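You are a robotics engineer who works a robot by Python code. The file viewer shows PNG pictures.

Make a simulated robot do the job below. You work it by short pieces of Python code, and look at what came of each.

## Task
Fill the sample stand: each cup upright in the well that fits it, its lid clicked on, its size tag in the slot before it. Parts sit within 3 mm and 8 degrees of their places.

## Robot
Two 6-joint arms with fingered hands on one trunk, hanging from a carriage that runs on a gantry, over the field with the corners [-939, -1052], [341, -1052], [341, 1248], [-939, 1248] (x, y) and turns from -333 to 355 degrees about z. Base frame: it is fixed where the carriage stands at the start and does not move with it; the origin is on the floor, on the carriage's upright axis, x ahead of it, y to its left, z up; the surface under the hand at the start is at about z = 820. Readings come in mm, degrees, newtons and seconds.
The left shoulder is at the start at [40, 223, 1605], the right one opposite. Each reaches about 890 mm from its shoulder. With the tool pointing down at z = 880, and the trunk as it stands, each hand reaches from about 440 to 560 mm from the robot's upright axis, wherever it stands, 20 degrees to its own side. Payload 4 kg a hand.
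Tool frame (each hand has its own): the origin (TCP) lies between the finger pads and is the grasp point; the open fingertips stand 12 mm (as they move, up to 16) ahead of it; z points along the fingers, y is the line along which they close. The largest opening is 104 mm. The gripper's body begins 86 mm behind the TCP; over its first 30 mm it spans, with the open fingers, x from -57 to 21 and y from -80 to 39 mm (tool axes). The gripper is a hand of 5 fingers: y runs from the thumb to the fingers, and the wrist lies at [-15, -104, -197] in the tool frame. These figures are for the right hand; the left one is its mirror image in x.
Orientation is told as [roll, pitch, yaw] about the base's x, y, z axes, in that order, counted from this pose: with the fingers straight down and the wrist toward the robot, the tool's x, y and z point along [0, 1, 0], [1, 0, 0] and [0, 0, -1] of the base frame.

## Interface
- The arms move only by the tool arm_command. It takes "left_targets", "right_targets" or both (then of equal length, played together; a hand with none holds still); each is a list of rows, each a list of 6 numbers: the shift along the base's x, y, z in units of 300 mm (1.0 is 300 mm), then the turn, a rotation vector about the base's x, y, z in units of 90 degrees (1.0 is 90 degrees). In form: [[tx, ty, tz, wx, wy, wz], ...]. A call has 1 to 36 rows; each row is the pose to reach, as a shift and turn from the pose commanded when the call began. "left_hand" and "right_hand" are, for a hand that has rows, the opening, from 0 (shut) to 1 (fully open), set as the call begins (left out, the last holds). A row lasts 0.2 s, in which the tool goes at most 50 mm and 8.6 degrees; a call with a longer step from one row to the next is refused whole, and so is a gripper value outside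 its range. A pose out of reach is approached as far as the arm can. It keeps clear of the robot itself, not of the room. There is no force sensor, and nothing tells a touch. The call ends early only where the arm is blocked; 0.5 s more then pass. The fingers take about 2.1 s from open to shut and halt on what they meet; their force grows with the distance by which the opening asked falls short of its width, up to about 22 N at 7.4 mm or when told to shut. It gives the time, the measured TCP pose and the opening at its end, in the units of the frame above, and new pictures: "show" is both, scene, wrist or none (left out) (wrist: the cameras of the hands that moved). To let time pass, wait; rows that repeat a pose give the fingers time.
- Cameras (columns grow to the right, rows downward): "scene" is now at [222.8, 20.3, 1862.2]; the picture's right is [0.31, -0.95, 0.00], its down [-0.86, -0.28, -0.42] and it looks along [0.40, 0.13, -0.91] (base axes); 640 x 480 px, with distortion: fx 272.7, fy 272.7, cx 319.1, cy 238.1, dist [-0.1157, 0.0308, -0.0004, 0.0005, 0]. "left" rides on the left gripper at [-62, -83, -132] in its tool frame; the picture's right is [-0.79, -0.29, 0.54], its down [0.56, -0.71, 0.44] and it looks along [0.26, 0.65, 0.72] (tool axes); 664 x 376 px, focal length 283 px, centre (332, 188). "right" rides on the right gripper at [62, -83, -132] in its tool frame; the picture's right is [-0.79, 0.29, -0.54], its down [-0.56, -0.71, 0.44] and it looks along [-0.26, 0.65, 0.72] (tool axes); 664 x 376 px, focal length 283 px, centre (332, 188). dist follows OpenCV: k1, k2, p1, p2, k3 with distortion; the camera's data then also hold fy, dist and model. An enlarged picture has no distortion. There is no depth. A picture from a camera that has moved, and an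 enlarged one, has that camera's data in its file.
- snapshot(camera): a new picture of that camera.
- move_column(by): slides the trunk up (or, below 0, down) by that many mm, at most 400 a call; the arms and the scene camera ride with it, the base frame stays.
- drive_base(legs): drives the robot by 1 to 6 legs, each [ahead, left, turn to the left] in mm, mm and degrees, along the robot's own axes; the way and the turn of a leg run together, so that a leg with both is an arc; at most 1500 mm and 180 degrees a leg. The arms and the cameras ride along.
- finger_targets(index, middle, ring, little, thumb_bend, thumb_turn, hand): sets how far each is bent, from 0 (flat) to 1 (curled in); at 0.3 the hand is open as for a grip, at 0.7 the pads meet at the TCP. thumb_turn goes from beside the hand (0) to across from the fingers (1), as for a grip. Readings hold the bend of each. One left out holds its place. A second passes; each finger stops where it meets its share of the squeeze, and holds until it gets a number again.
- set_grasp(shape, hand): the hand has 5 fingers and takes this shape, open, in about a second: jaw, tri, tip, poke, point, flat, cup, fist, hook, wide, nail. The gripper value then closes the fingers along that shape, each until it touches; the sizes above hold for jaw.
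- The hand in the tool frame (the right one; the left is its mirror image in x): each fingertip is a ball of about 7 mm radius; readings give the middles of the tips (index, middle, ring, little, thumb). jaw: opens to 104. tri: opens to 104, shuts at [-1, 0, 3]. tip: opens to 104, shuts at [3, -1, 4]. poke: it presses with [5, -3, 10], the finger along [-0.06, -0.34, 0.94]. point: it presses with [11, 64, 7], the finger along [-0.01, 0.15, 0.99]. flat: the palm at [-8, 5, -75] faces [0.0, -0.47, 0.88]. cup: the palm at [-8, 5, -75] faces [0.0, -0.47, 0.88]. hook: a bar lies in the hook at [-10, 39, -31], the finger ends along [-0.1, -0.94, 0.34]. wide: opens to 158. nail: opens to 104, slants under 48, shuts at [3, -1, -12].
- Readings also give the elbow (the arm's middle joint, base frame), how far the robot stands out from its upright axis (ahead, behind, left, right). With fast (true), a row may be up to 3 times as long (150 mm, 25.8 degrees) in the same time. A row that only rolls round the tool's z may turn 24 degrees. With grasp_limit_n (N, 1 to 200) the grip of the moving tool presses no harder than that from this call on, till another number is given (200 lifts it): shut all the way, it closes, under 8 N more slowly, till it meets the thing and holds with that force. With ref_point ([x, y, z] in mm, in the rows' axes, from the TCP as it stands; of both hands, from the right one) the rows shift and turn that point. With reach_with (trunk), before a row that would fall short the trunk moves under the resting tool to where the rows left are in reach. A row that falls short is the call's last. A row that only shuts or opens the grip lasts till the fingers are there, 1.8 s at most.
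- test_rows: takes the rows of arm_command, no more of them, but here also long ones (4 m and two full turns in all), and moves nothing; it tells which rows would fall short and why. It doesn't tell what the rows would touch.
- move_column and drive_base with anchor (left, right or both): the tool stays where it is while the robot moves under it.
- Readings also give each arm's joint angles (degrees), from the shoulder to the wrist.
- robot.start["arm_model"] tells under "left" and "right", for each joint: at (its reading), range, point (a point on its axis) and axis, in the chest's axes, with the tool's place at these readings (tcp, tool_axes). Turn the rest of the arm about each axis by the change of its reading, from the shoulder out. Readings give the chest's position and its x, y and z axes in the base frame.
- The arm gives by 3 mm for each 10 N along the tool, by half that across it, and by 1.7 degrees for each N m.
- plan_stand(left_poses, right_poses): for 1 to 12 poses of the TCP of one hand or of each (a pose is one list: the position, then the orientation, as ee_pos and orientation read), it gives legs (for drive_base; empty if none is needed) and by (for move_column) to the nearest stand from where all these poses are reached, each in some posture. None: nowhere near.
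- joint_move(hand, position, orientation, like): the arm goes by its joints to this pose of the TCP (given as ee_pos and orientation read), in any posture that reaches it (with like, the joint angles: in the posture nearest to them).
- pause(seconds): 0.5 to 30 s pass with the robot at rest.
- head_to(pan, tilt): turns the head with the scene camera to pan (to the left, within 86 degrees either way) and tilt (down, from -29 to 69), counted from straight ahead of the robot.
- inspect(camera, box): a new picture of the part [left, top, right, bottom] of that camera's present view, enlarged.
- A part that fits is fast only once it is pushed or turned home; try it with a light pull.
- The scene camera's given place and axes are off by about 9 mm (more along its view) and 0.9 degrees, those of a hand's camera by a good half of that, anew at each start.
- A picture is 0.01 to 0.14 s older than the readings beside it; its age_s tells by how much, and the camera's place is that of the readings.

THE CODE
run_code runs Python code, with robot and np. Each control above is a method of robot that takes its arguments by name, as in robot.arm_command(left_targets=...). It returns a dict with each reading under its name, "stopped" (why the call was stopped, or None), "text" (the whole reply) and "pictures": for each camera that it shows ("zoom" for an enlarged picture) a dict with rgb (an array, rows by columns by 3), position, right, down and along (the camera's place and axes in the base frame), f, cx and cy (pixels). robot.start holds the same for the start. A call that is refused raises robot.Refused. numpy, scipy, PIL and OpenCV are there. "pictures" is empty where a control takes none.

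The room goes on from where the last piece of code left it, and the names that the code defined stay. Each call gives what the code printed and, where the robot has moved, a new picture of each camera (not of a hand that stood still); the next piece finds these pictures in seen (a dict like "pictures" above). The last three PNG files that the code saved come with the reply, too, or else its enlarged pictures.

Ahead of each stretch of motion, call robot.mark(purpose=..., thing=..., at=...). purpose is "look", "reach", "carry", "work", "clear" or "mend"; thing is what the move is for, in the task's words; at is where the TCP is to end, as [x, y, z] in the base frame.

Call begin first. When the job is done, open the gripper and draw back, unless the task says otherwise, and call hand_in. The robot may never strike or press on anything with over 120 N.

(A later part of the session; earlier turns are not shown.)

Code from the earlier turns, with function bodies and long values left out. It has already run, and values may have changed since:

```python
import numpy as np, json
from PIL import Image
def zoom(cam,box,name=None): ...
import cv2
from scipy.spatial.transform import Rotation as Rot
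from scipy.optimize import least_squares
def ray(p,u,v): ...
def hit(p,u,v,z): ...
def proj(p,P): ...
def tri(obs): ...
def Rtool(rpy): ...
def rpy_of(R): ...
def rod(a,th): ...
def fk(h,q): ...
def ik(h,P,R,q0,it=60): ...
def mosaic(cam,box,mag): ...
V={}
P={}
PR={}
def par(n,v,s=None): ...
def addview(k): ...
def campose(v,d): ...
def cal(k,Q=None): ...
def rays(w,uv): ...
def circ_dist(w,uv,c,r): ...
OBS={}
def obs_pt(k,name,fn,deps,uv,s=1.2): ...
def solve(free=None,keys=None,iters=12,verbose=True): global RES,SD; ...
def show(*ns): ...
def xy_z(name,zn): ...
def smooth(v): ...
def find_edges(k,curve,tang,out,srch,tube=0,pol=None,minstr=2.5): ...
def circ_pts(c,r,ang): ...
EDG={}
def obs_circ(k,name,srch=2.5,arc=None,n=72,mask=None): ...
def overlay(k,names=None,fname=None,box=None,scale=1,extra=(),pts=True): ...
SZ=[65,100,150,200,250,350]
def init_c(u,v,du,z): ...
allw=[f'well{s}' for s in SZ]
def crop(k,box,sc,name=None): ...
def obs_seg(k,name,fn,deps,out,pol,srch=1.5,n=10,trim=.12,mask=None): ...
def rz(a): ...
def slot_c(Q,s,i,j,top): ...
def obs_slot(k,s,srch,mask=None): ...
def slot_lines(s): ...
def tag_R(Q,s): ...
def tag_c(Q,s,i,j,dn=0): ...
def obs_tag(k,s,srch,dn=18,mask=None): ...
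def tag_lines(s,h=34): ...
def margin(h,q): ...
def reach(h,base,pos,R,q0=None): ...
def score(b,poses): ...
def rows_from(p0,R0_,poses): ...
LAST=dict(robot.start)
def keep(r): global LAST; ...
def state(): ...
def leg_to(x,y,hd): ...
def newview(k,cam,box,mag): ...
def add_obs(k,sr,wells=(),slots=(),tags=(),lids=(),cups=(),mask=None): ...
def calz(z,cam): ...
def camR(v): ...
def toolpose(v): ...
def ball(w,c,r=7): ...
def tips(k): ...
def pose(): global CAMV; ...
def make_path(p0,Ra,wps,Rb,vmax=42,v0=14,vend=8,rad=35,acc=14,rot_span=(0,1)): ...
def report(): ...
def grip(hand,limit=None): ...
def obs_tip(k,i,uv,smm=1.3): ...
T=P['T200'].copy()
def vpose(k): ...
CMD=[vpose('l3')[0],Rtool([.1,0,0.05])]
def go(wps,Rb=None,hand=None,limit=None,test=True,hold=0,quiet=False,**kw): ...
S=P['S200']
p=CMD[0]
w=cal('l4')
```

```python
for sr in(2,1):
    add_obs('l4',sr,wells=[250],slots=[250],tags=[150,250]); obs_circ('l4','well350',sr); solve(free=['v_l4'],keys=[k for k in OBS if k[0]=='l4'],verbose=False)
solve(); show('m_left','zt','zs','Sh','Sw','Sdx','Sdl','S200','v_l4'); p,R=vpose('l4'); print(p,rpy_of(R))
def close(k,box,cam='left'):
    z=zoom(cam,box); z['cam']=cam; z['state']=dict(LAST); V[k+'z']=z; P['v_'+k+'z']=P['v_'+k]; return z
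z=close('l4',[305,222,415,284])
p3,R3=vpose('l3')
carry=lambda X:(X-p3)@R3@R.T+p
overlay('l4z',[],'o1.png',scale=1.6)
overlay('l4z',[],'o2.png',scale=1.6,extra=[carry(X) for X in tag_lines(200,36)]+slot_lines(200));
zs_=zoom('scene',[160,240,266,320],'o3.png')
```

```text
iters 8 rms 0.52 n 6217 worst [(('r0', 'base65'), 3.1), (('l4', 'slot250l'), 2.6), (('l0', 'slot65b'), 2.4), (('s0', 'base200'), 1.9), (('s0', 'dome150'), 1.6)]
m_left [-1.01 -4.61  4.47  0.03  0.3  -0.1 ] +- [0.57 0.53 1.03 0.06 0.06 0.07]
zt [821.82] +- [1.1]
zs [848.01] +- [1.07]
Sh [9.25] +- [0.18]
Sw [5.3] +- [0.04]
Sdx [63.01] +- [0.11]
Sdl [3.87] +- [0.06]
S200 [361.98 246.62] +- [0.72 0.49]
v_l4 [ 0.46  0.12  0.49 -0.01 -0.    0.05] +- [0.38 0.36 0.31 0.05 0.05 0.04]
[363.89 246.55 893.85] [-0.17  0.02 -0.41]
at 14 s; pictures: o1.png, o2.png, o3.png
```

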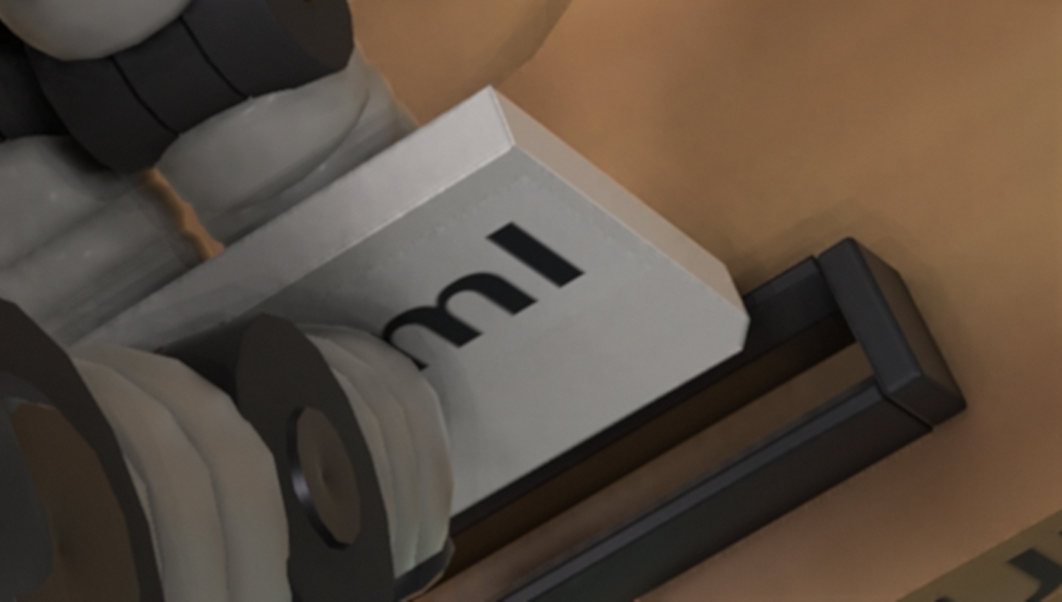

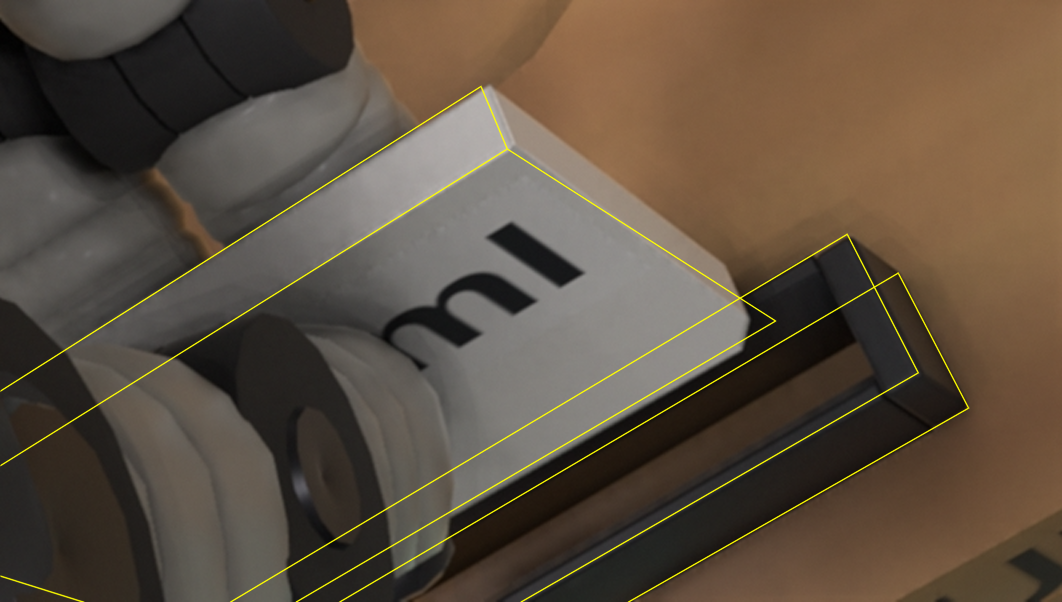

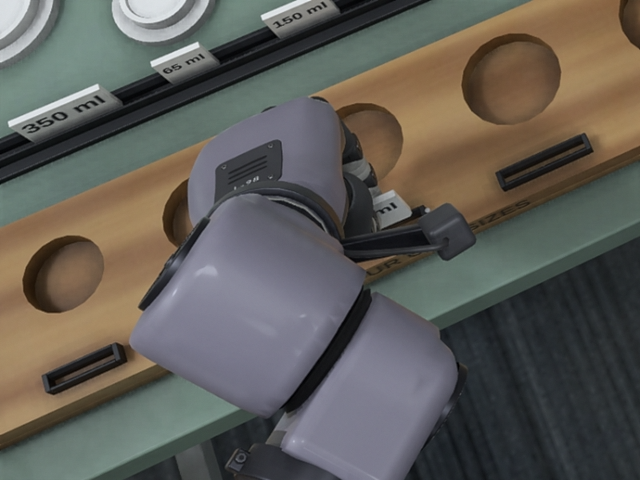

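```python
TH=[36.,2.,2.]
def fit_tag(kz,s,X0,Rp,pts,lines,freeH=False,prior=(.8,.8,.8,1.5,8,2)):
    """X0: predicted top centre, Rp: predicted rotation. pts: name->pixel, lines: name->list of pixels"""
    w=cal(kz); hl=P[f'Tl{s}'][0]; t=2.05
    def model(x):
        R=Rot.from_rotvec(x[3:6],degrees=True).as_matrix()@Rp; c=X0+x[:3]; H,cy,cz=x[6:9]
        f=lambda a,b,d:c+R@np.array([a,b,d])
        return dict(tb=f(t,-hl,0),tf=f(-t,-hl,0),sf=f(-t,-hl,-H+cz),sb=f(t,-hl,-H+cz),bf=f(-t,-hl+cy,-H),tbL=f(t,hl,0),tfL=f(-t,hl,0),bfL=f(-t,hl-cy,-H),bot=f(0,0,-H),top=c,R=R,sfL=f(-t,hl,-H+cz))
    def res(x):
        m=model(x); r=[(proj(w,m[n])[0]-uv)/1.2 for n,uv in pts.items()]
        for (a,b),uvs in lines.items():
            A,B=proj(w,np.array([m[a],m[b]])); d=(B-A)/np.linalg.norm(B-A); r.append((np.array(uvs)-A)@np.array([-d[1],d[0]])/1.2)
        return np.r_[np.concatenate(r),x[:6]/prior,(x[6:]-TH)/(np.array([3,1,1]) if freeH else .02)]
    o=least_squares(res,np.r_[np.zeros(6),TH],loss='soft_l1'); m=model(o.x); sd=np.sqrt(np.diag(np.linalg.inv(o.jac.T@o.jac)))
    print('fit',o.x,'sd',sd,'cost',round(o.cost,1)); print('top',m['top'],'bottom',m['bot'],'euler',Rot.from_matrix(m['R']).as_euler('xyz',degrees=True),'slot',P[f'S{s}'],'slot top z',P['zs']+P['Sh'])
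    return m
q=lambda u,v:np.array([u+.5,v+.5])/1.6-.5
m=fit_tag('l4z',200,carry(P['T200'][None])[0],R@R3.T@tag_R(P,200),dict(tb=q(491,86),tf=q(514,146),sf=q(749,318),bf=q(742,349),sb=q(727,268)),{('tb','tbL'):[q(70,345),q(225,250)],('tf','tfL'):[q(260,297)],('bf','bfL'):[q(455,513)]},True)
def tagdraw(m): return [np.array([m[n] for n in('tbL','tb','tf','tfL')]),np.array([m[n] for n in('tf','sf','bf','bfL')]),np.array([m[n] for n in('tb','sb','sf')])]
overlay('l4z',[],'o2.png',scale=1.6,extra=tagdraw(m));
```

```text
fit [ 0.25 -0.35 -0.24  0.58  3.63 -0.48 32.61  1.9   2.58] sd [0.43 0.26 0.7  0.79 1.61 0.58 1.74 0.23 0.41] cost 3.6
top [363.34 247.66 900.58] bottom [361.49 247.78 868.03] euler [ 0.15  3.25 -1.2 ] slot [361.98 246.62] slot top z [857.25]
at 14 s; pictures: o2.png
```

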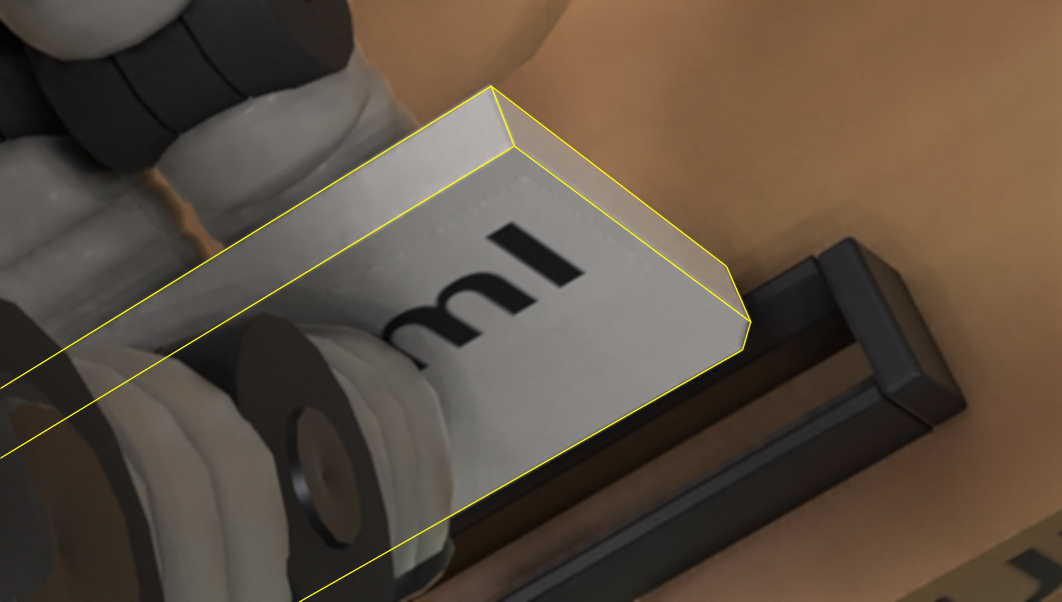

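```python
wl=cal('l0'); b=hit(wl,1509.5,94,P['zt'][0]); o,d=ray(wl,1511,82); t=np.dot(b[:2]-o[:2],d[:2])/np.dot(d[:2],d[:2]); print(b,o+t*d)
par('Rl',[537,514,6.],[5,5,4]); 
def railseg(i,z,y0,y1): return lambda Q:(np.array([Q['Rl'][i],y0,(Q['zt'][0]+Q['Rl'][2]*z)]),np.array([Q['Rl'][i]+0,y1,Q['zt'][0]+Q['Rl'][2]*z]))
Image.fromarray(np.hstack([crop('l0',[1400,40,1540,150],4),crop('l1',[560,230,670,340],4)])).save('o1.png')
z=close('l4r',[440,5,510,55]) if False else zoom('left',[425,5,535,67],'o2.png')
```

```text
[513.41  47.82 821.82] [513.68  48.05 826.46]
at 14 s; pictures: o1.png, o2.png
```

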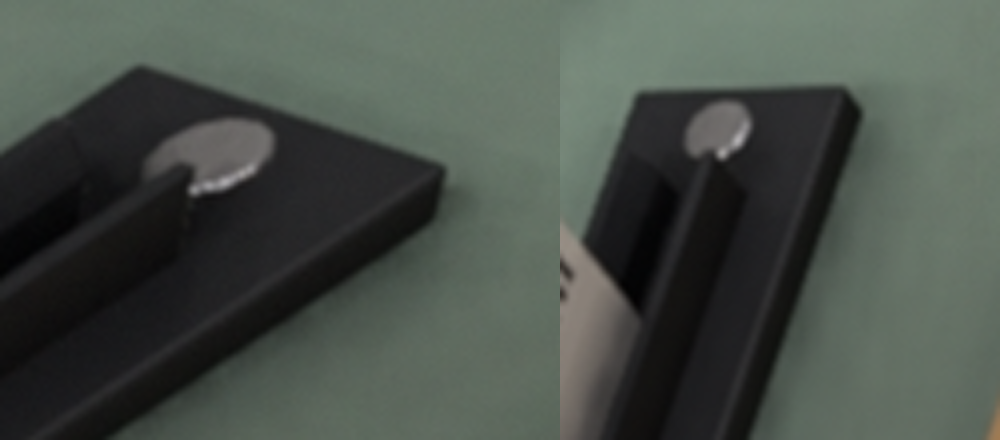

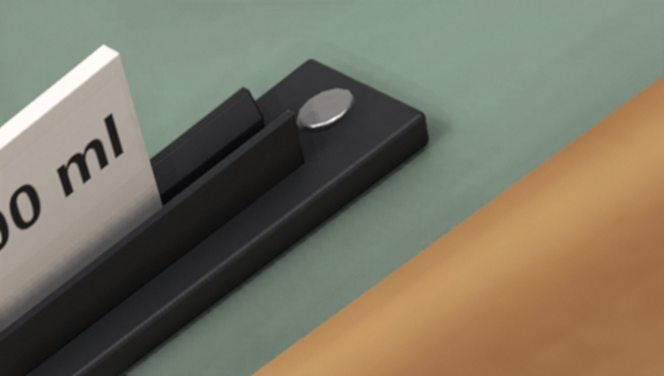

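```python
z['cam']='left'; V['tmp']=z; P['v_tmp']=P['v_l4']; w=cal('tmp'); b=hit(w,429,142,P['zt'][0]); o,d=ray(w,424,112); t=np.dot(b[:2]-o[:2],d[:2])/np.dot(d[:2],d[:2]); print(b,o+t*d)
TH[:]=[34.,2.,2.7]
m=fit_tag('l4z',200,carry(P['T200'][None])[0],R@R3.T@tag_R(P,200),dict(tb=q(491,86),tf=q(514,146),sf=q(749,318),bf=q(742,349),sb=q(727,268)),{('tb','tbL'):[q(70,345),q(225,250)],('tf','tfL'):[q(260,297)],('bf','bfL'):[q(455,513)]})
def seat_tag(s,m,pv,gain=.9,press=.5):
    """pv: tool position in the picture the fit was made in"""
    D=Rot.from_rotvec(Rot.from_matrix(rz(P['Syaw'][0])@m['R'].T).as_rotvec()*gain).as_matrix()
    off=D@(m['bot']-pv); err=CMD[0]-pv
    tgt=lambda z:np.r_[P[f'S{s}'],z]-off+err
    top=P['zs'][0]+P['Sh'][0]; p0,Ra=CMD; Rb=D@Ra
    h0=m['bot'][2]
    zsq=[(h0+top+3)/2,top+3,top,top-3,top-6,P['zs'][0]-press]
    path=[((p0+tgt(top+3))/2,Rot.from_rotvec(Rot.from_matrix(D).as_rotvec()*.6).as_matrix()@Ra)]+[(tgt(z),Rb) for z in zsq[1:]]
    keep(robot.arm_command(left_targets=rows_from(p0,Ra,path))); CMD[:]=path[-1]; print('cmd',CMD[0],rpy_of(CMD[1])); report()
seat_tag(200,m,p)
z=zoom('left',[305,222,415,284],'o1.png')
```

```text
[513.89  48.05 821.82] [513.94  48.13 827.2 ]
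fit [ 0.29 -0.25 -0.32  1.09  2.4  -0.13 34.    2.    2.7 ] sd [0.44 0.23 0.71 0.22 0.26 0.26 0.02 0.02 0.02] cost 3.5
top [363.37 247.76 900.5 ] bottom [362.18 248.18 866.53] euler [ 0.68  2.02 -0.85] slot [361.98 246.62] slot top z [857.25]
cmd [362.78 243.72 875.04] [-0.63 -1.81  0.2 ]
t 15.1 tcp [361.86 244.44 875.56] rpy [-1.   -1.51  0.11] read [361.9, 243.2, 874.1] open 1.4 tips [[-5.6, 6.2, 4.5], [9.7, 5.8, 3.3], [26.9, -5.5, -64.8], [43.0, -6.8, -71.0], [-0.7, -8.5, 1.6]]
at 15 s; pictures: scene, left, o1.png
```

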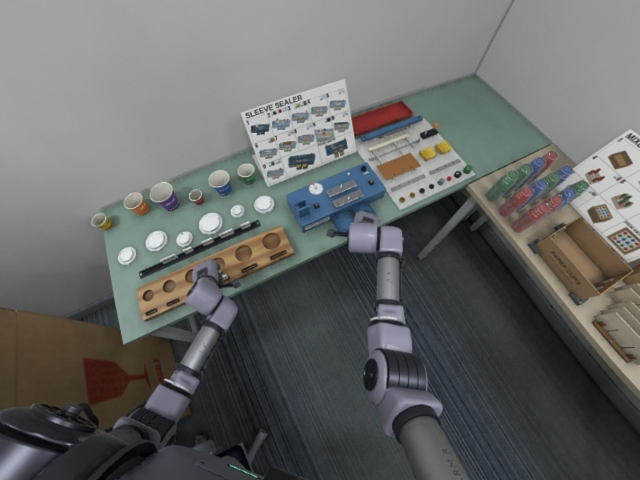

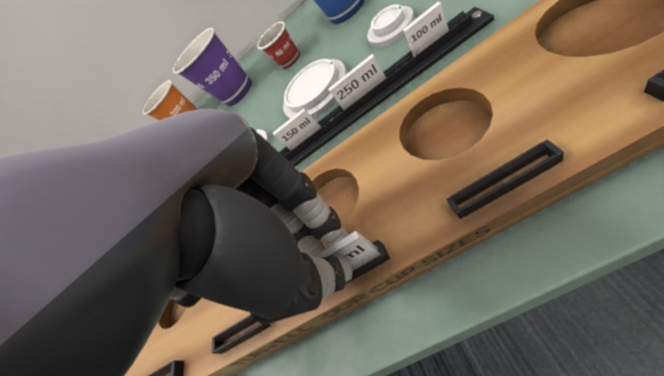

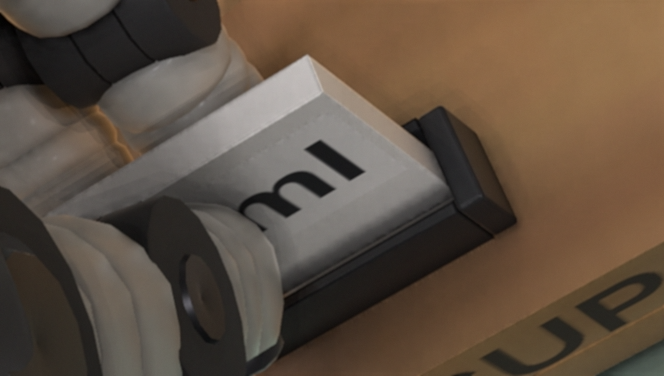

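```python
def release_to_tag(prev,s,op=.27):
    p=CMD[0].copy(); T=P[f'T{s}']
    robot.mark(purpose='clear',thing=f'{prev} ml size tag',at=[float(p[0]),float(p[1]),905.])
    keep(robot.arm_command(left_targets=[[0]*6],left_hand=op))
    tg=[T[0]+.8,T[1]-1.2,T[2]-6.7]
    robot.mark(purpose='reach',thing=f'{s} ml size tag',at=[float(a) for a in tg])
    go([[p[0],p[1],912],[tg[0],tg[1],905],tg],[0,0,0],rad=[22,25],v0=10,vend=6)
release_to_tag(200,150)
grip(0,10)
z=zoom('left',[270,190,470,303],'o1.png'); z=zoom('scene',[150,240,256,320],'o2.png')
```

```text
9 rows; cmd [527.14 249.45 855.38] [ 0.  0. -0.]
t 18.7 tcp [526.07 249.52 852.23] rpy [-0.52  0.01 -0.19] read [527.1, 250.5, 852.6] open 26.6 tips [[-6.8, 21.1, 4.1], [9.0, 20.9, 3.9], [26.3, -7.1, -55.8], [41.3, -10.0, -61.8], [-0.3, -22.3, 3.0]]
t 20.2 tcp [526.33 250.08 852.  ] rpy [-0.46 -0.06 -0.17] read [527.2, 251.0, 852.4] open 0.6 tips [[-5.5, 6.7, 4.1], [9.3, 7.2, 2.7], [25.4, -6.9, -57.6], [42.8, -10.0, -63.9], [-0.1, -7.8, 3.0]]
at 20 s; pictures: scene, left, o1.png, o2.png
```

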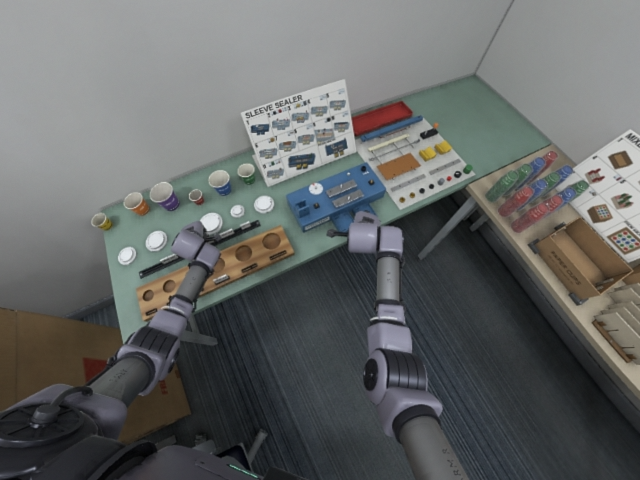

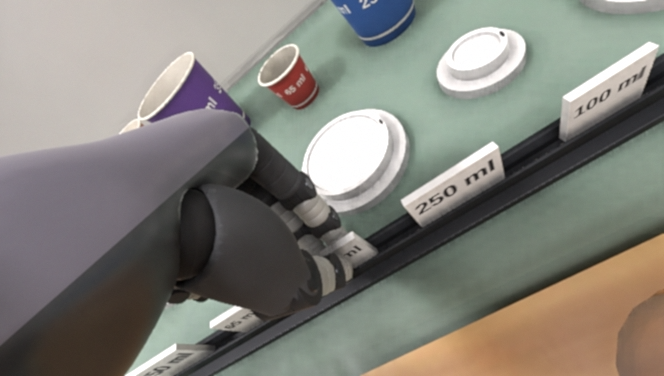

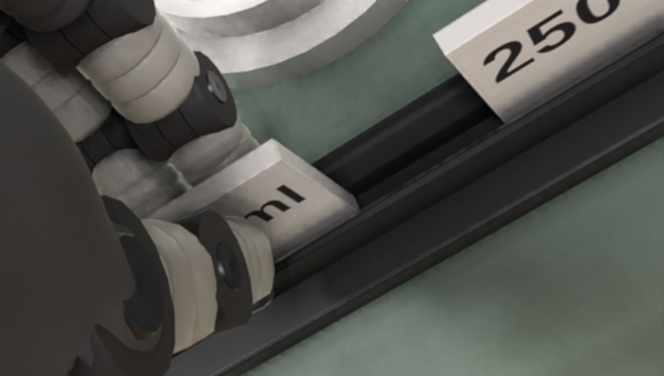

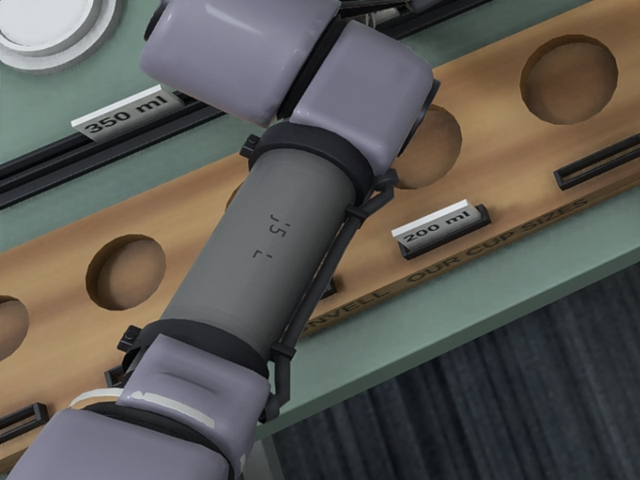

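```python
HANDPOLY=np.array([(-50,150),(195,102),(252,106),(305,145),(345,195),(395,250),(385,290),(400,376),(400,450),(-50,450)],np.float32)
def handmask(k,poly=None):
    v=V[k]
    if v['cam']!='left': return None
    poly=HANDPOLY if poly is None else np.array(poly,np.float32)
    def m(e):
        q=np.c_[332+(e[:,0]-v['cx'])/v['f']*282.8,188+(e[:,1]-v['cy'])/v['f']*282.8]
        return np.array([cv2.pointPolygonTest(poly,(float(a),float(b)),False)<0 for a,b in q],bool)
    return m
ST=dict(wells=list(SZ),slots=[65,100,150,250,350],tags=[65,100,250,350],lids=list(SZ),cups=list(SZ))
NV=[5]
def locate(box=(270,0,664,376),mag=2.6,srs=(3,1.5,1),poly=None,**ov):
    k=f'l{NV[0]}'; NV[0]+=1; newview(k,'left',list(box),mag); PR['v_'+k][1][:]=[.8,.8,.8,.08,.08,.08]
    f={**ST,**ov}
    for sr in srs:
        add_obs(k,sr,mask=handmask(k,poly),**f); solve(free=['v_'+k],keys=[q for q in OBS if q[0]==k],verbose=sr==srs[-1])
    p,R=vpose(k); V[k]['cmd']=[CMD[0].copy(),CMD[1].copy()]
    print(k,'vis',p,rpy_of(R),'vis-cmd',p-CMD[0],'vis-read',p-LAST['left_ee_pos'],'sd',SD['v_'+k][:3]); return k,p,R
def carry_tag(s,kg):
    pg,Rg=vpose(kg); S=P[f'S{s}']; p=CMD[0].copy(); off=P[f'T{s}']-pg
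    h=np.array([S[0]-off[0]+.8,S[1]-off[1]-1,P['zs'][0]+P['Sh'][0]+7+34-off[2]])
    robot.mark(purpose='carry',thing=f'{s} ml size tag',at=[float(h[0]),float(h[1]),float(h[2]-16)])
    go([[p[0],p[1],h[2]+(32 if abs(S[1]-p[1])>130 else 22)],[h[0],h[1],h[2]+(32 if abs(S[1]-p[1])>130 else 22)],h],[0,-1,P['Syaw'][0]],rad=[25,22],v0=8,rot_span=(.3,.9))
    k,p,R=locate(); close(k,[305,222,415,284])
    cy=lambda X:(np.atleast_2d(X)-pg)@Rg@R.T+p
    overlay(k+'z',[],'o1.png',scale=1.6,extra=[cy(X) for X in tag_lines(s,34)])
    return k,p,cy(P[f'T{s}'])[0],R@Rg.T@tag_R(P,s)
kg,_,_=locate()
k,pv,X0,Rp=carry_tag(150,kg)
```

```text
iters 4 rms 0.43 n 279 worst [(('l5', 'base65'), 0.9), (('l5', 'lidtop350'), 0.9), (('l5', 'well250'), 0.8), (('l5', 'lidbot350'), 0.5), (('l5', 'rim65'), 0.5)]
l5 vis [527.18 250.36 853.87] [-0.4  -0.11 -0.14] vis-cmd [ 0.04  0.91 -1.51] vis-read [-0.02 -0.64  1.47] sd [0.14 0.12 0.11]
9 rows; cmd [364.15 338.67 890.04] [ 0.   -1.   -0.33]
t 23.2 tcp [364.4  339.52 890.08] rpy [-0.21 -0.75 -0.34] read [365.5, 339.0, 890.8] open 0.3 tips [[-6.3, 5.9, 4.1], [9.3, 7.2, 2.7], [26.7, -3.6, -65.6], [42.2, -6.4, -70.7], [-0.8, -7.7, 2.5]]
iters 4 rms 0.53 n 387 worst [(('l6', 'lidtop100'), 1.2), (('l6', 'lidtop350'), 0.8), (('l6', 'rim65'), 0.7), (('l6', 'tag65l'), 0.6), (('l6', 'dome100'), 0.6)]
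l6 vis [365.5  339.71 891.12] [-0.19 -0.75 -0.31] vis-cmd [1.35 1.04 1.08] vis-read [-0.    0.71  0.32] sd [0.13 0.12 0.12]
at 23 s; pictures: scene, left, o1.png
```

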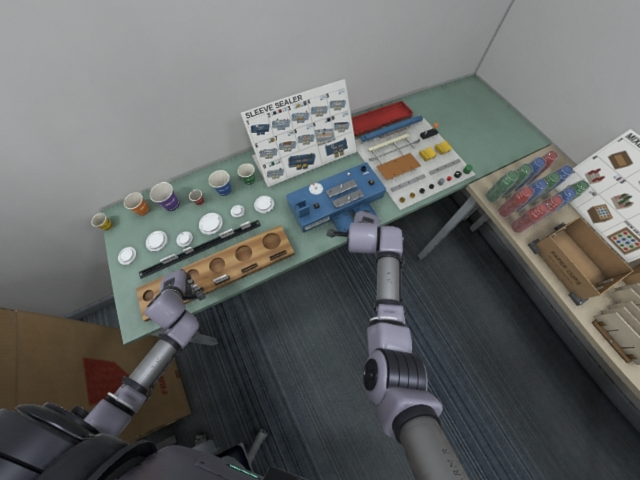

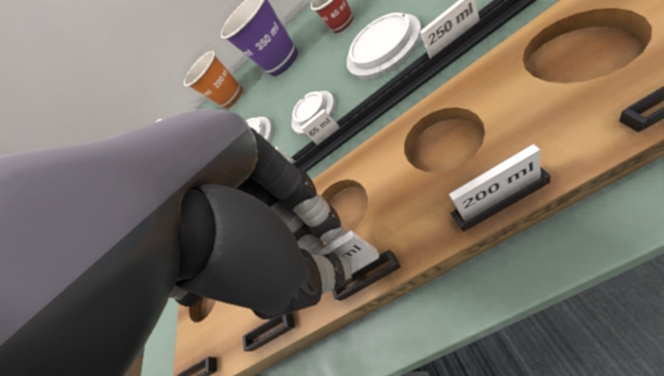

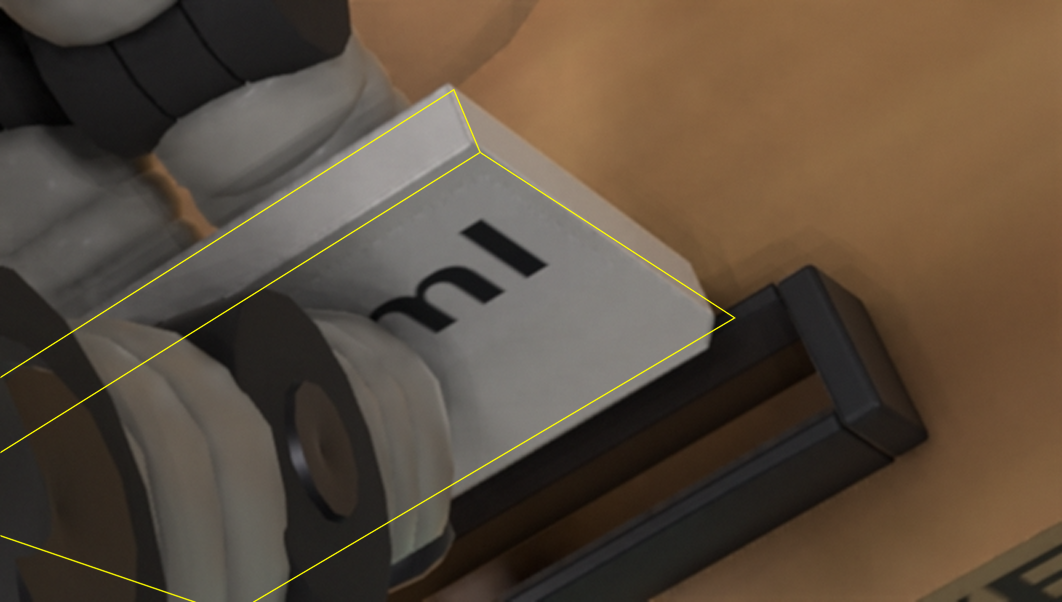

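```python
def placed_tag(s,k,drop_old=True):
    if drop_old:
        for key in list(OBS):
            if str(key[1]).startswith(f'tag{s}'): OBS.pop(key); EDG.pop(key,None)
        P[f'T{s}'][:]=np.r_[P[f'S{s}'],P['zs']+34]; P[f'Ta{s}'][:]=[P['Syaw'][0],0]; PR[f'Tl{s}']=(P[f'Tl{s}'].copy(),np.array([.02]))
    for sr in(1.5,1):
        obs_tag(k,s,sr,mask=handmask(k)); solve(free=[f'T{s}',f'Ta{s}'],keys=[q for q in OBS if str(q[1]).startswith(f'tag{s}')],verbose=False)
    print('placed tag',s,'top - ideal',P[f'T{s}']-np.r_[P[f'S{s}'],P['zs']+34],'yaw,lean',P[f'Ta{s}'],'sd',SD[f'T{s}'])
placed_tag(200,k)
m=fit_tag(k+'z',150,X0,Rp,dict(tb=q(451,84),tf=q(474,143),sf=q(714,316),bf=q(708,347),sb=q(691,265)),{('tb','tbL'):[q(195,244),q(330,159)],('tf','tfL'):[q(270,270)],('bf','bfL'):[q(456,496)]})
assert np.linalg.norm(m['bot'][:2]-P['S150'])<4
seat_tag(150,m,pv)
z=zoom('left',[305,222,415,284],'o1.png')
```

```text
placed tag 200 top - ideal [-0.03 -0.68  0.11] yaw,lean [-1.3   0.09] sd [0.39 0.14 0.73]
fit [ 0.52  0.09  0.1   0.56  2.44  0.27 34.    2.    2.7 ] sd [0.43 0.23 0.67 0.22 0.24 0.34 0.02 0.02 0.02] cost 2.2
top [365.09 340.07 899.42] bottom [364.4  340.52 865.43] euler [ 0.77  1.16 -0.03] slot [362.51 339.96] slot top z [857.25]
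cmd [361.78 338.42 872.15] [-0.69 -2.05 -0.58]
t 24.6 tcp [363.54 337.88 872.98] rpy [-0.76 -2.14 -0.69] read [363.2, 338.0, 872.2] open 0.4 tips [[-6.3, 5.9, 4.1], [9.3, 7.2, 2.7], [26.7, -3.6, -65.6], [42.2, -6.4, -70.7], [-0.8, -7.7, 2.5]]
at 25 s; pictures: scene, left, o1.png
```

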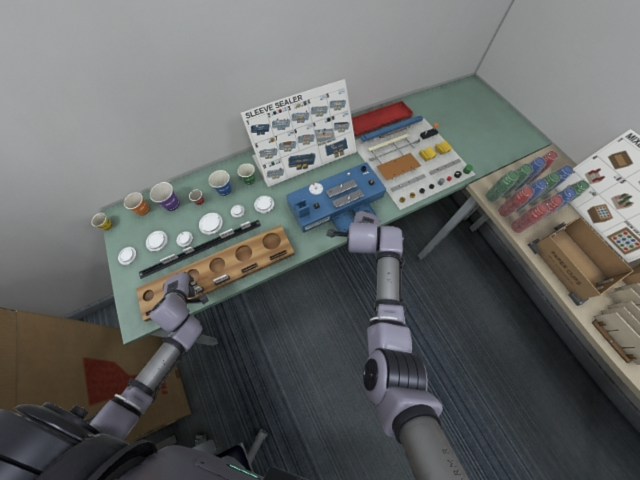

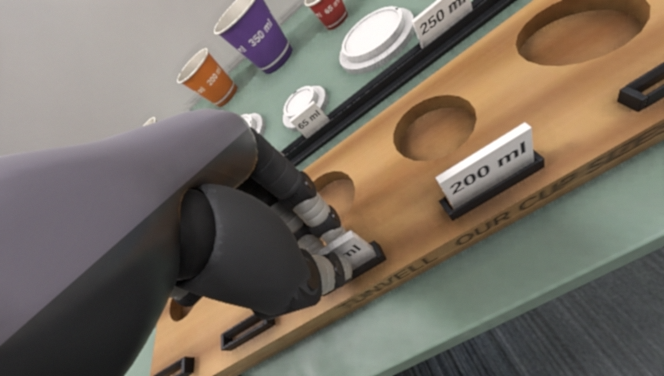

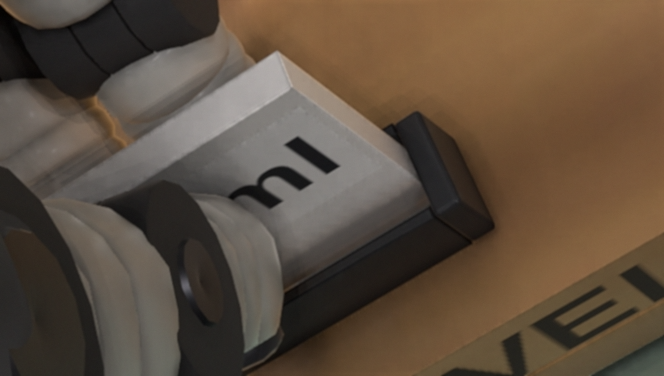

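```python
def carry_tag(s,kg,ex=(0,0,0)):
    pg,Rg=vpose(kg); S=P[f'S{s}']; p=CMD[0].copy(); off=P[f'T{s}']-pg
    h=np.array([S[0]-off[0]-.6,S[1]-off[1]-.8,P['zs'][0]+P['Sh'][0]+7+34-off[2]])-ex
    robot.mark(purpose='carry',thing=f'{s} ml size tag',at=[float(h[0]),float(h[1]),float(h[2]-16)])
    up=32 if abs(S[1]-p[1])>130 else 22
    go([[p[0],p[1],h[2]+up],[h[0],h[1],h[2]+up],h],[-.5,-2,P['Syaw'][0]],rad=[25,22],v0=8,rot_span=(.3,.9))
    k,p,R=locate(); close(k,[305,222,415,284])
    cy=lambda X:(np.atleast_2d(X)-pg)@Rg@R.T+p
    overlay(k+'z',[],'o1.png',scale=1.6,extra=[cy(X) for X in tag_lines(s,34)])
    return k,p,cy(P[f'T{s}'])[0],R@Rg.T@tag_R(P,s)
release_to_tag(150,65); grip(0,10)
ST['slots']=[65,100,250,350]; ST['tags']=[100,250,350]
assert LAST['left_opening']<3
kg,_,_=locate(); z=zoom('left',[270,190,470,303],'o0.png')
k,pv,X0,Rp=carry_tag(65,kg,(.5,.5,.5))
```

```text
9 rows; cmd [527.17 324.31 855.3 ] [0. 0. 0.]
t 28.7 tcp [527.6  323.86 853.09] rpy [-0.35  0.23 -0.22] read [527.3, 324.9, 852.4] open 28.1 tips [[-7.2, 21.3, 4.4], [10.0, 21.0, 4.1], [25.7, -6.4, -55.3], [41.3, -9.1, -62.3], [-0.5, -22.0, 2.7]]
t 30.4 tcp [527.94 323.98 853.47] rpy [-0.3   0.21 -0.23] read [527.7, 325.1, 852.8] open 0.0 tips [[-6.4, 5.5, 4.9], [9.9, 5.7, 2.7], [26.0, -6.5, -58.5], [41.9, -8.5, -63.8], [0.5, -9.1, 2.6]]
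iters 4 rms 0.51 n 202 worst [(('l7', 'base65'), 0.9), (('l7', 'lidtop350'), 0.7), (('l7', 'dome350'), 0.7), (('l7', 'well200'), 0.5), (('l7', 'rim65'), 0.4)]
l7 vis [527.92 324.73 853.96] [-0.3   0.16 -0.23] vis-cmd [ 0.76  0.42 -1.34] vis-read [ 0.22 -0.37  1.16] sd [0.16 0.16 0.12]
11 rows; cmd [363.71 501.62 889.71] [-0.5  -2.   -0.33]
t 33.1 tcp [364.5  500.76 889.08] rpy [-0.68 -1.76 -0.63] read [363.8, 501.0, 888.2] open 0.0 tips [[-6.2, 5.1, 4.0], [9.9, 5.7, 2.7], [27.0, -4.0, -65.6], [42.5, -6.3, -69.9], [0.5, -9.1, 2.6]]
iters 4 rms 0.45 n 386 worst [(('l8', 'slot100l'), 2.6), (('l8', 'lidtop250'), 0.8), (('l8', 'lidtop100'), 0.6), (('l8', 'tag350l'), 0.6), (('l8', 'dome100'), 0.5)]
l8 vis [364.14 501.67 889.84] [-0.64 -1.81 -0.66] vis-cmd [0.42 0.05 0.13] vis-read [0.34 0.67 1.64] sd [0.13 0.11 0.13]
at 33 s; pictures: scene, left, o0.png, o1.png
```

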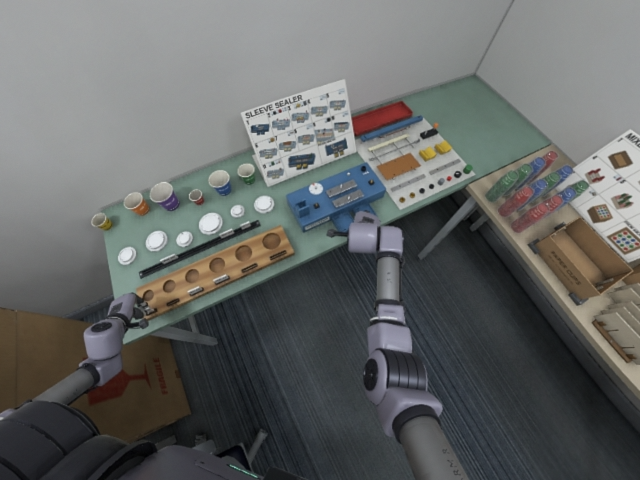

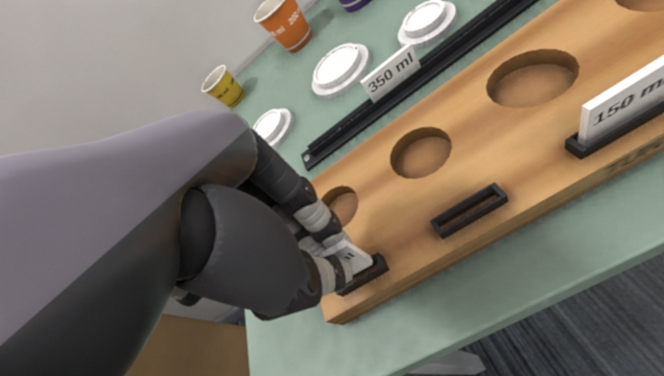

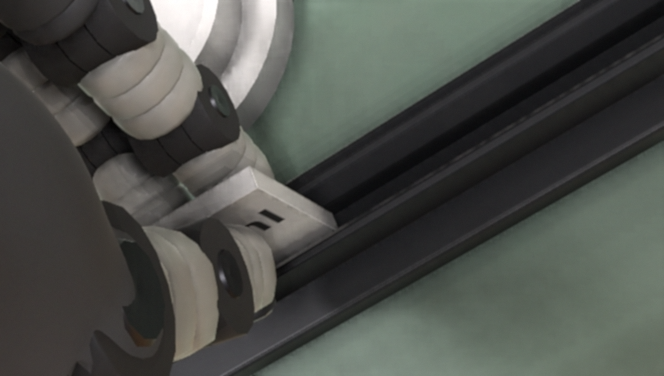

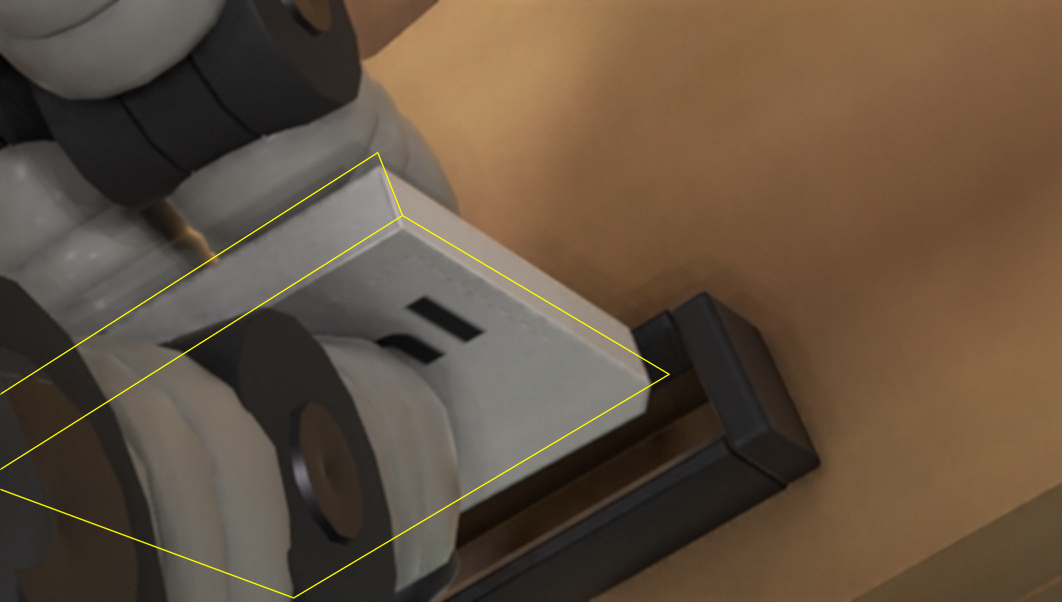

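```python
m=fit_tag(k+'z',65,X0,Rp,dict(tb=q(381,165),tf=q(403,227),sf=q(651,381),bf=q(645,412),sb=q(628,328)),{('tb','tbL'):[q(210,269)],('tf','tfL'):[q(262,307)],('bf','bfL'):[q(462,510)]})
overlay(k+'z',[],'o2.png',scale=1,extra=tagdraw(m)+slot_lines(65));
assert np.linalg.norm(m['bot'][:2]-P['S65'])<4
seat_tag(65,m,pv)
z=zoom('left',[305,222,415,284],'o1.png')
```

```text
fit [-0.11  0.26 -0.24  0.51  1.15 -1.49 34.    2.    2.7 ] sd [0.43 0.25 0.66 0.22 0.25 0.52 0.02 0.02 0.02] cost 3.3
top [362.2  502.77 897.58] bottom [362.64 502.84 863.58] euler [ 0.14 -0.73 -1.9 ] slot [363.26 503.7 ] slot top z [857.25]
cmd [364.66 502.56 873.62] [-0.61 -1.34  1.08]
t 34.7 tcp [367.   501.55 873.01] rpy [-0.96 -1.24  0.94] read [363.9, 502.8, 873.2] open 0.0 tips [[-6.2, 5.1, 4.0], [9.9, 5.7, 2.7], [27.0, -4.0, -65.6], [42.5, -6.3, -69.9], [0.5, -9.1, 2.6]]
at 35 s; pictures: scene, left, o2.png, o1.png
```

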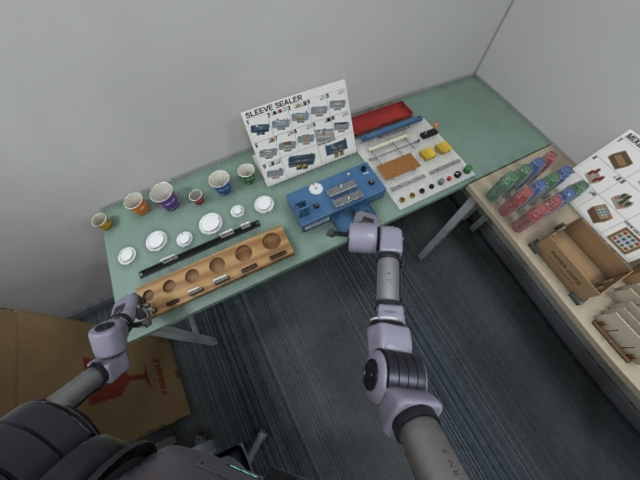

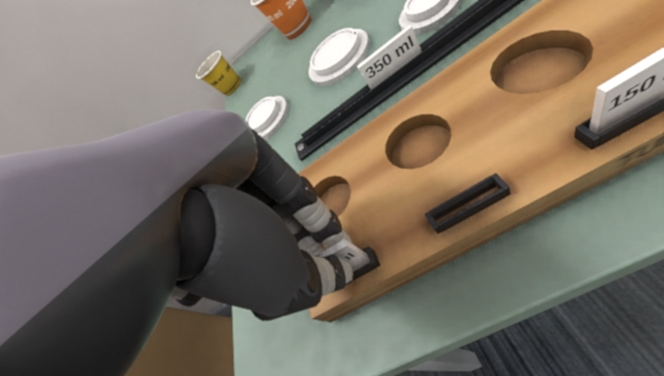

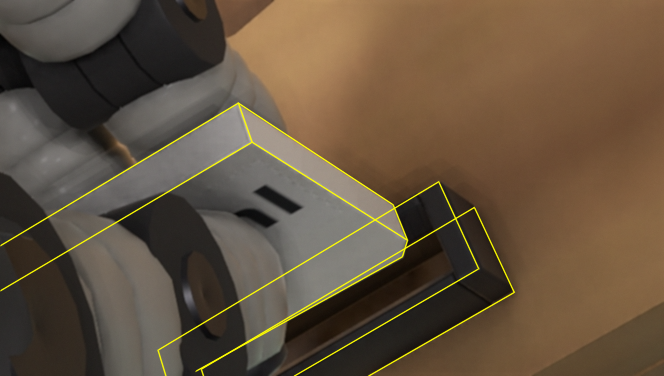

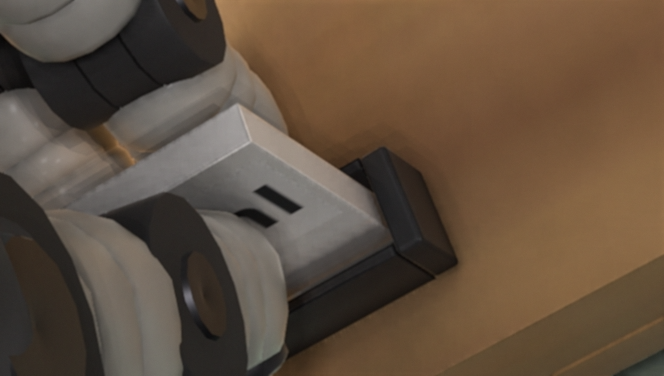

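```python
release_to_tag(65,350); grip(0,10)
ST['slots']=[100,250,350]; ST['tags']=[100,250]
assert LAST['left_opening']<3
kg,_,_=locate(); z=zoom('left',[270,190,470,303],'o0.png')
k,pv,X0,Rp=carry_tag(350,kg,(-.3,1.2,-.5))
```

```text
9 rows; cmd [527.04 399.15 855.4 ] [-0.  0. -0.]
t 38.4 tcp [527.55 396.54 855.11] rpy [-0.2  -0.09 -0.14] read [526.4, 399.2, 855.3] open 29.0 tips [[-6.9, 21.8, 3.9], [9.8, 21.1, 3.2], [26.0, -7.5, -56.4], [42.1, -10.0, -62.1], [0.1, -22.0, 3.0]]
t 40.9 tcp [527.35 398.64 855.76] rpy [-0.22 -0.13 -0.04] read [526.0, 399.4, 854.9] open 0.4 tips [[-5.1, 7.2, 3.9], [10.7, 6.3, 4.5], [27.6, -6.9, -63.4], [41.9, -9.2, -68.1], [0.2, -7.0, 2.8]]
iters 4 rms 0.54 n 182 worst [(('l9', 'lidtop100'), 0.8), (('l9', 'dome100'), 0.7), (('l9', 'base65'), 0.6), (('l9', 'lidbot100'), 0.5), (('l9', 'well150'), 0.5)]
l9 vis [527.43 399.2  856.35] [-0.21 -0.21 -0.11] vis-cmd [0.4  0.05 0.95] vis-read [ 1.43 -0.2   1.45] sd [0.18 0.16 0.14]
15 rows; cmd [361.72  35.32 893.01] [-0.5  -2.   -0.33]
t 44.4 tcp [362.78  34.61 890.31] rpy [-0.68 -2.04 -0.66] read [362.3, 35.7, 891.1] open 0.4 tips [[-5.1, 7.2, 3.9], [10.3, 5.3, 3.9], [26.9, -5.0, -66.2], [43.1, -7.3, -70.4], [0.2, -7.0, 2.8]]
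iters 4 rms 0.65 n 157 worst [(('l10', 'dome200'), 0.9), (('l10', 'lidtop200'), 0.9), (('l10', 'lidbot200'), 0.8), (('l10', 'slot350f'), 0.4), (('l10', 'well350'), 0.3)]
l10 vis [362.84  35.15 891.63] [-0.65 -2.08 -0.67] vis-cmd [ 1.12 -0.17 -1.38] vis-read [ 0.54 -0.55  0.53] sd [0.25 0.23 0.38]
at 44 s; pictures: scene, left, o0.png, o1.png
```

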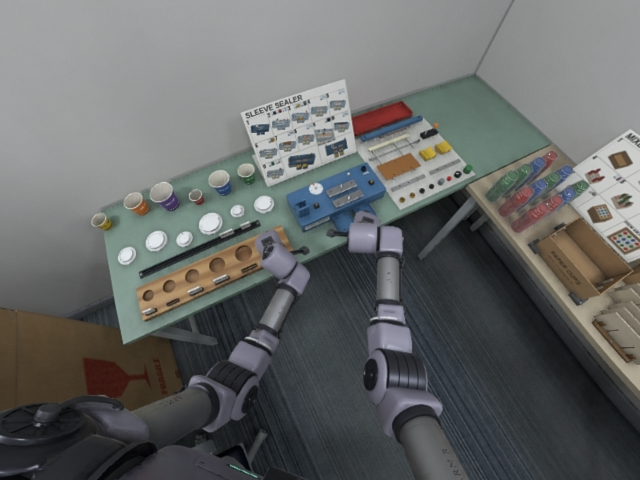

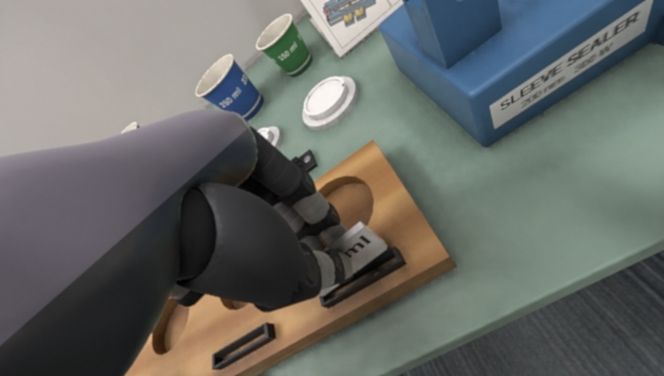

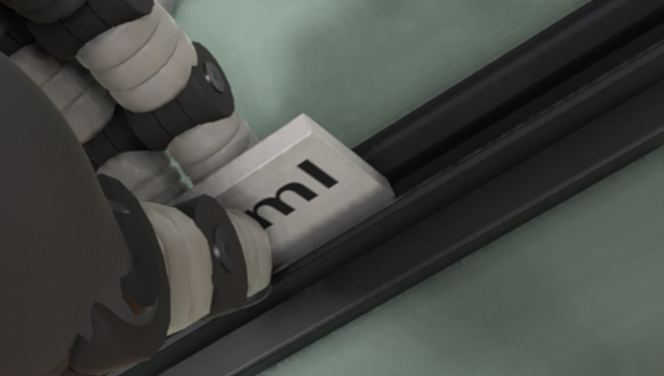

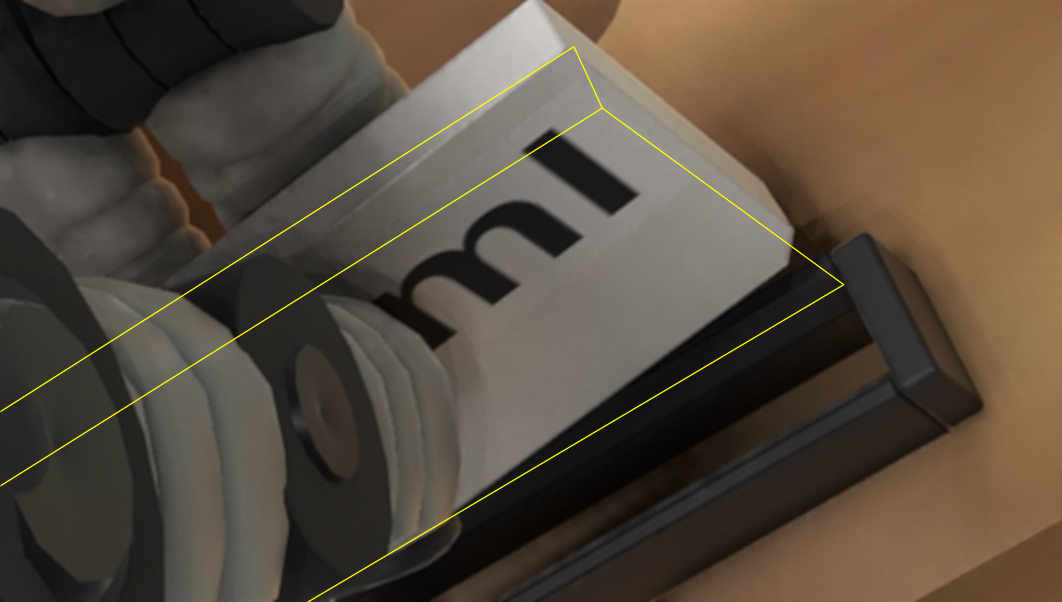

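```python
close(k,[305,214,415,276]); overlay(k+'z',[],'o1.png',scale=1.6); z=zoom('left',[290,240,440,325],'o2.png')
```

```text
at 44 s; pictures: o1.png, o2.png
```

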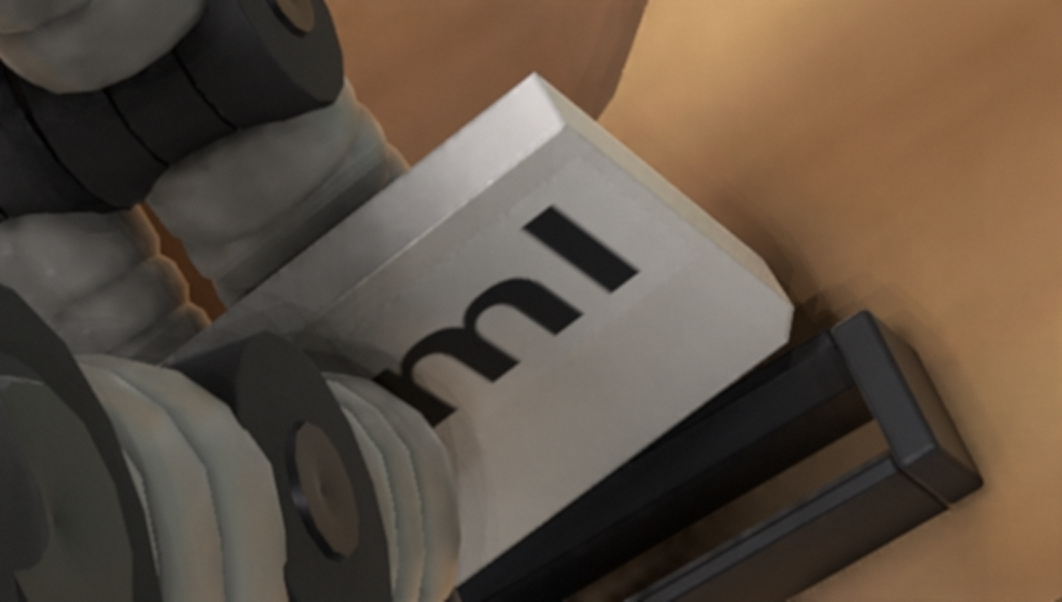

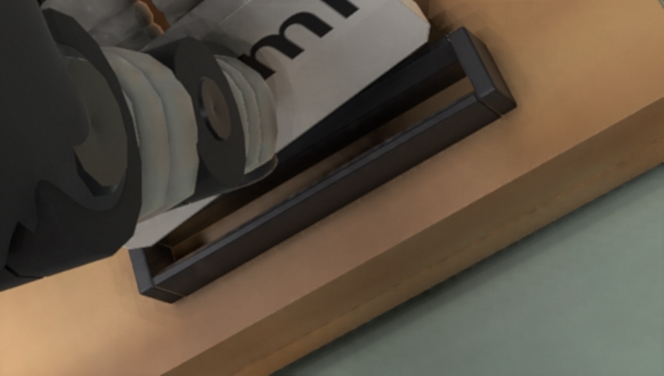

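```python
def conv(za,zb,u,v): return np.array([zb['cx']+(u-za['cx'])/za['f']*zb['f'],zb['cy']+(v-za['cy'])/za['f']*zb['f']])
zb=V[k+'z']
m=fit_tag(k+'z',350,X0,Rp,dict(tb=q(535,72),tf=q(564,122),sf=q(794,308),bf=q(789,340),sb=q(765,260),bfL=conv(z,zb,152,246)),{('tb','tbL'):[q(410,169),q(215,322)],('tf','tfL'):[q(345,292),q(470,197)],('bf','bfL'):[q(462,584),conv(z,zb,218,196)]},prior=(1.2,1,1,6,8,10))
z['cam']='left'; V['tmp']=z; P['v_tmp']=P['v_'+k]
overlay('tmp',[],'o2.png',scale=1.5,extra=tagdraw(m)+slot_lines(350));
```

```text
fit [ 1.52  0.53 -0.06  0.2   2.05  6.43 34.    2.    2.7 ] sd [0.34 0.15 0.49 0.2  0.22 0.2  0.02 0.02 0.02] cost 3.3
top [362.99  36.89 897.26] bottom [362.94  36.79 863.26] euler [-0.15  0.1   5.9 ] slot [360.83  38.47] slot top z [857.25]
at 44 s; pictures: o2.png
```

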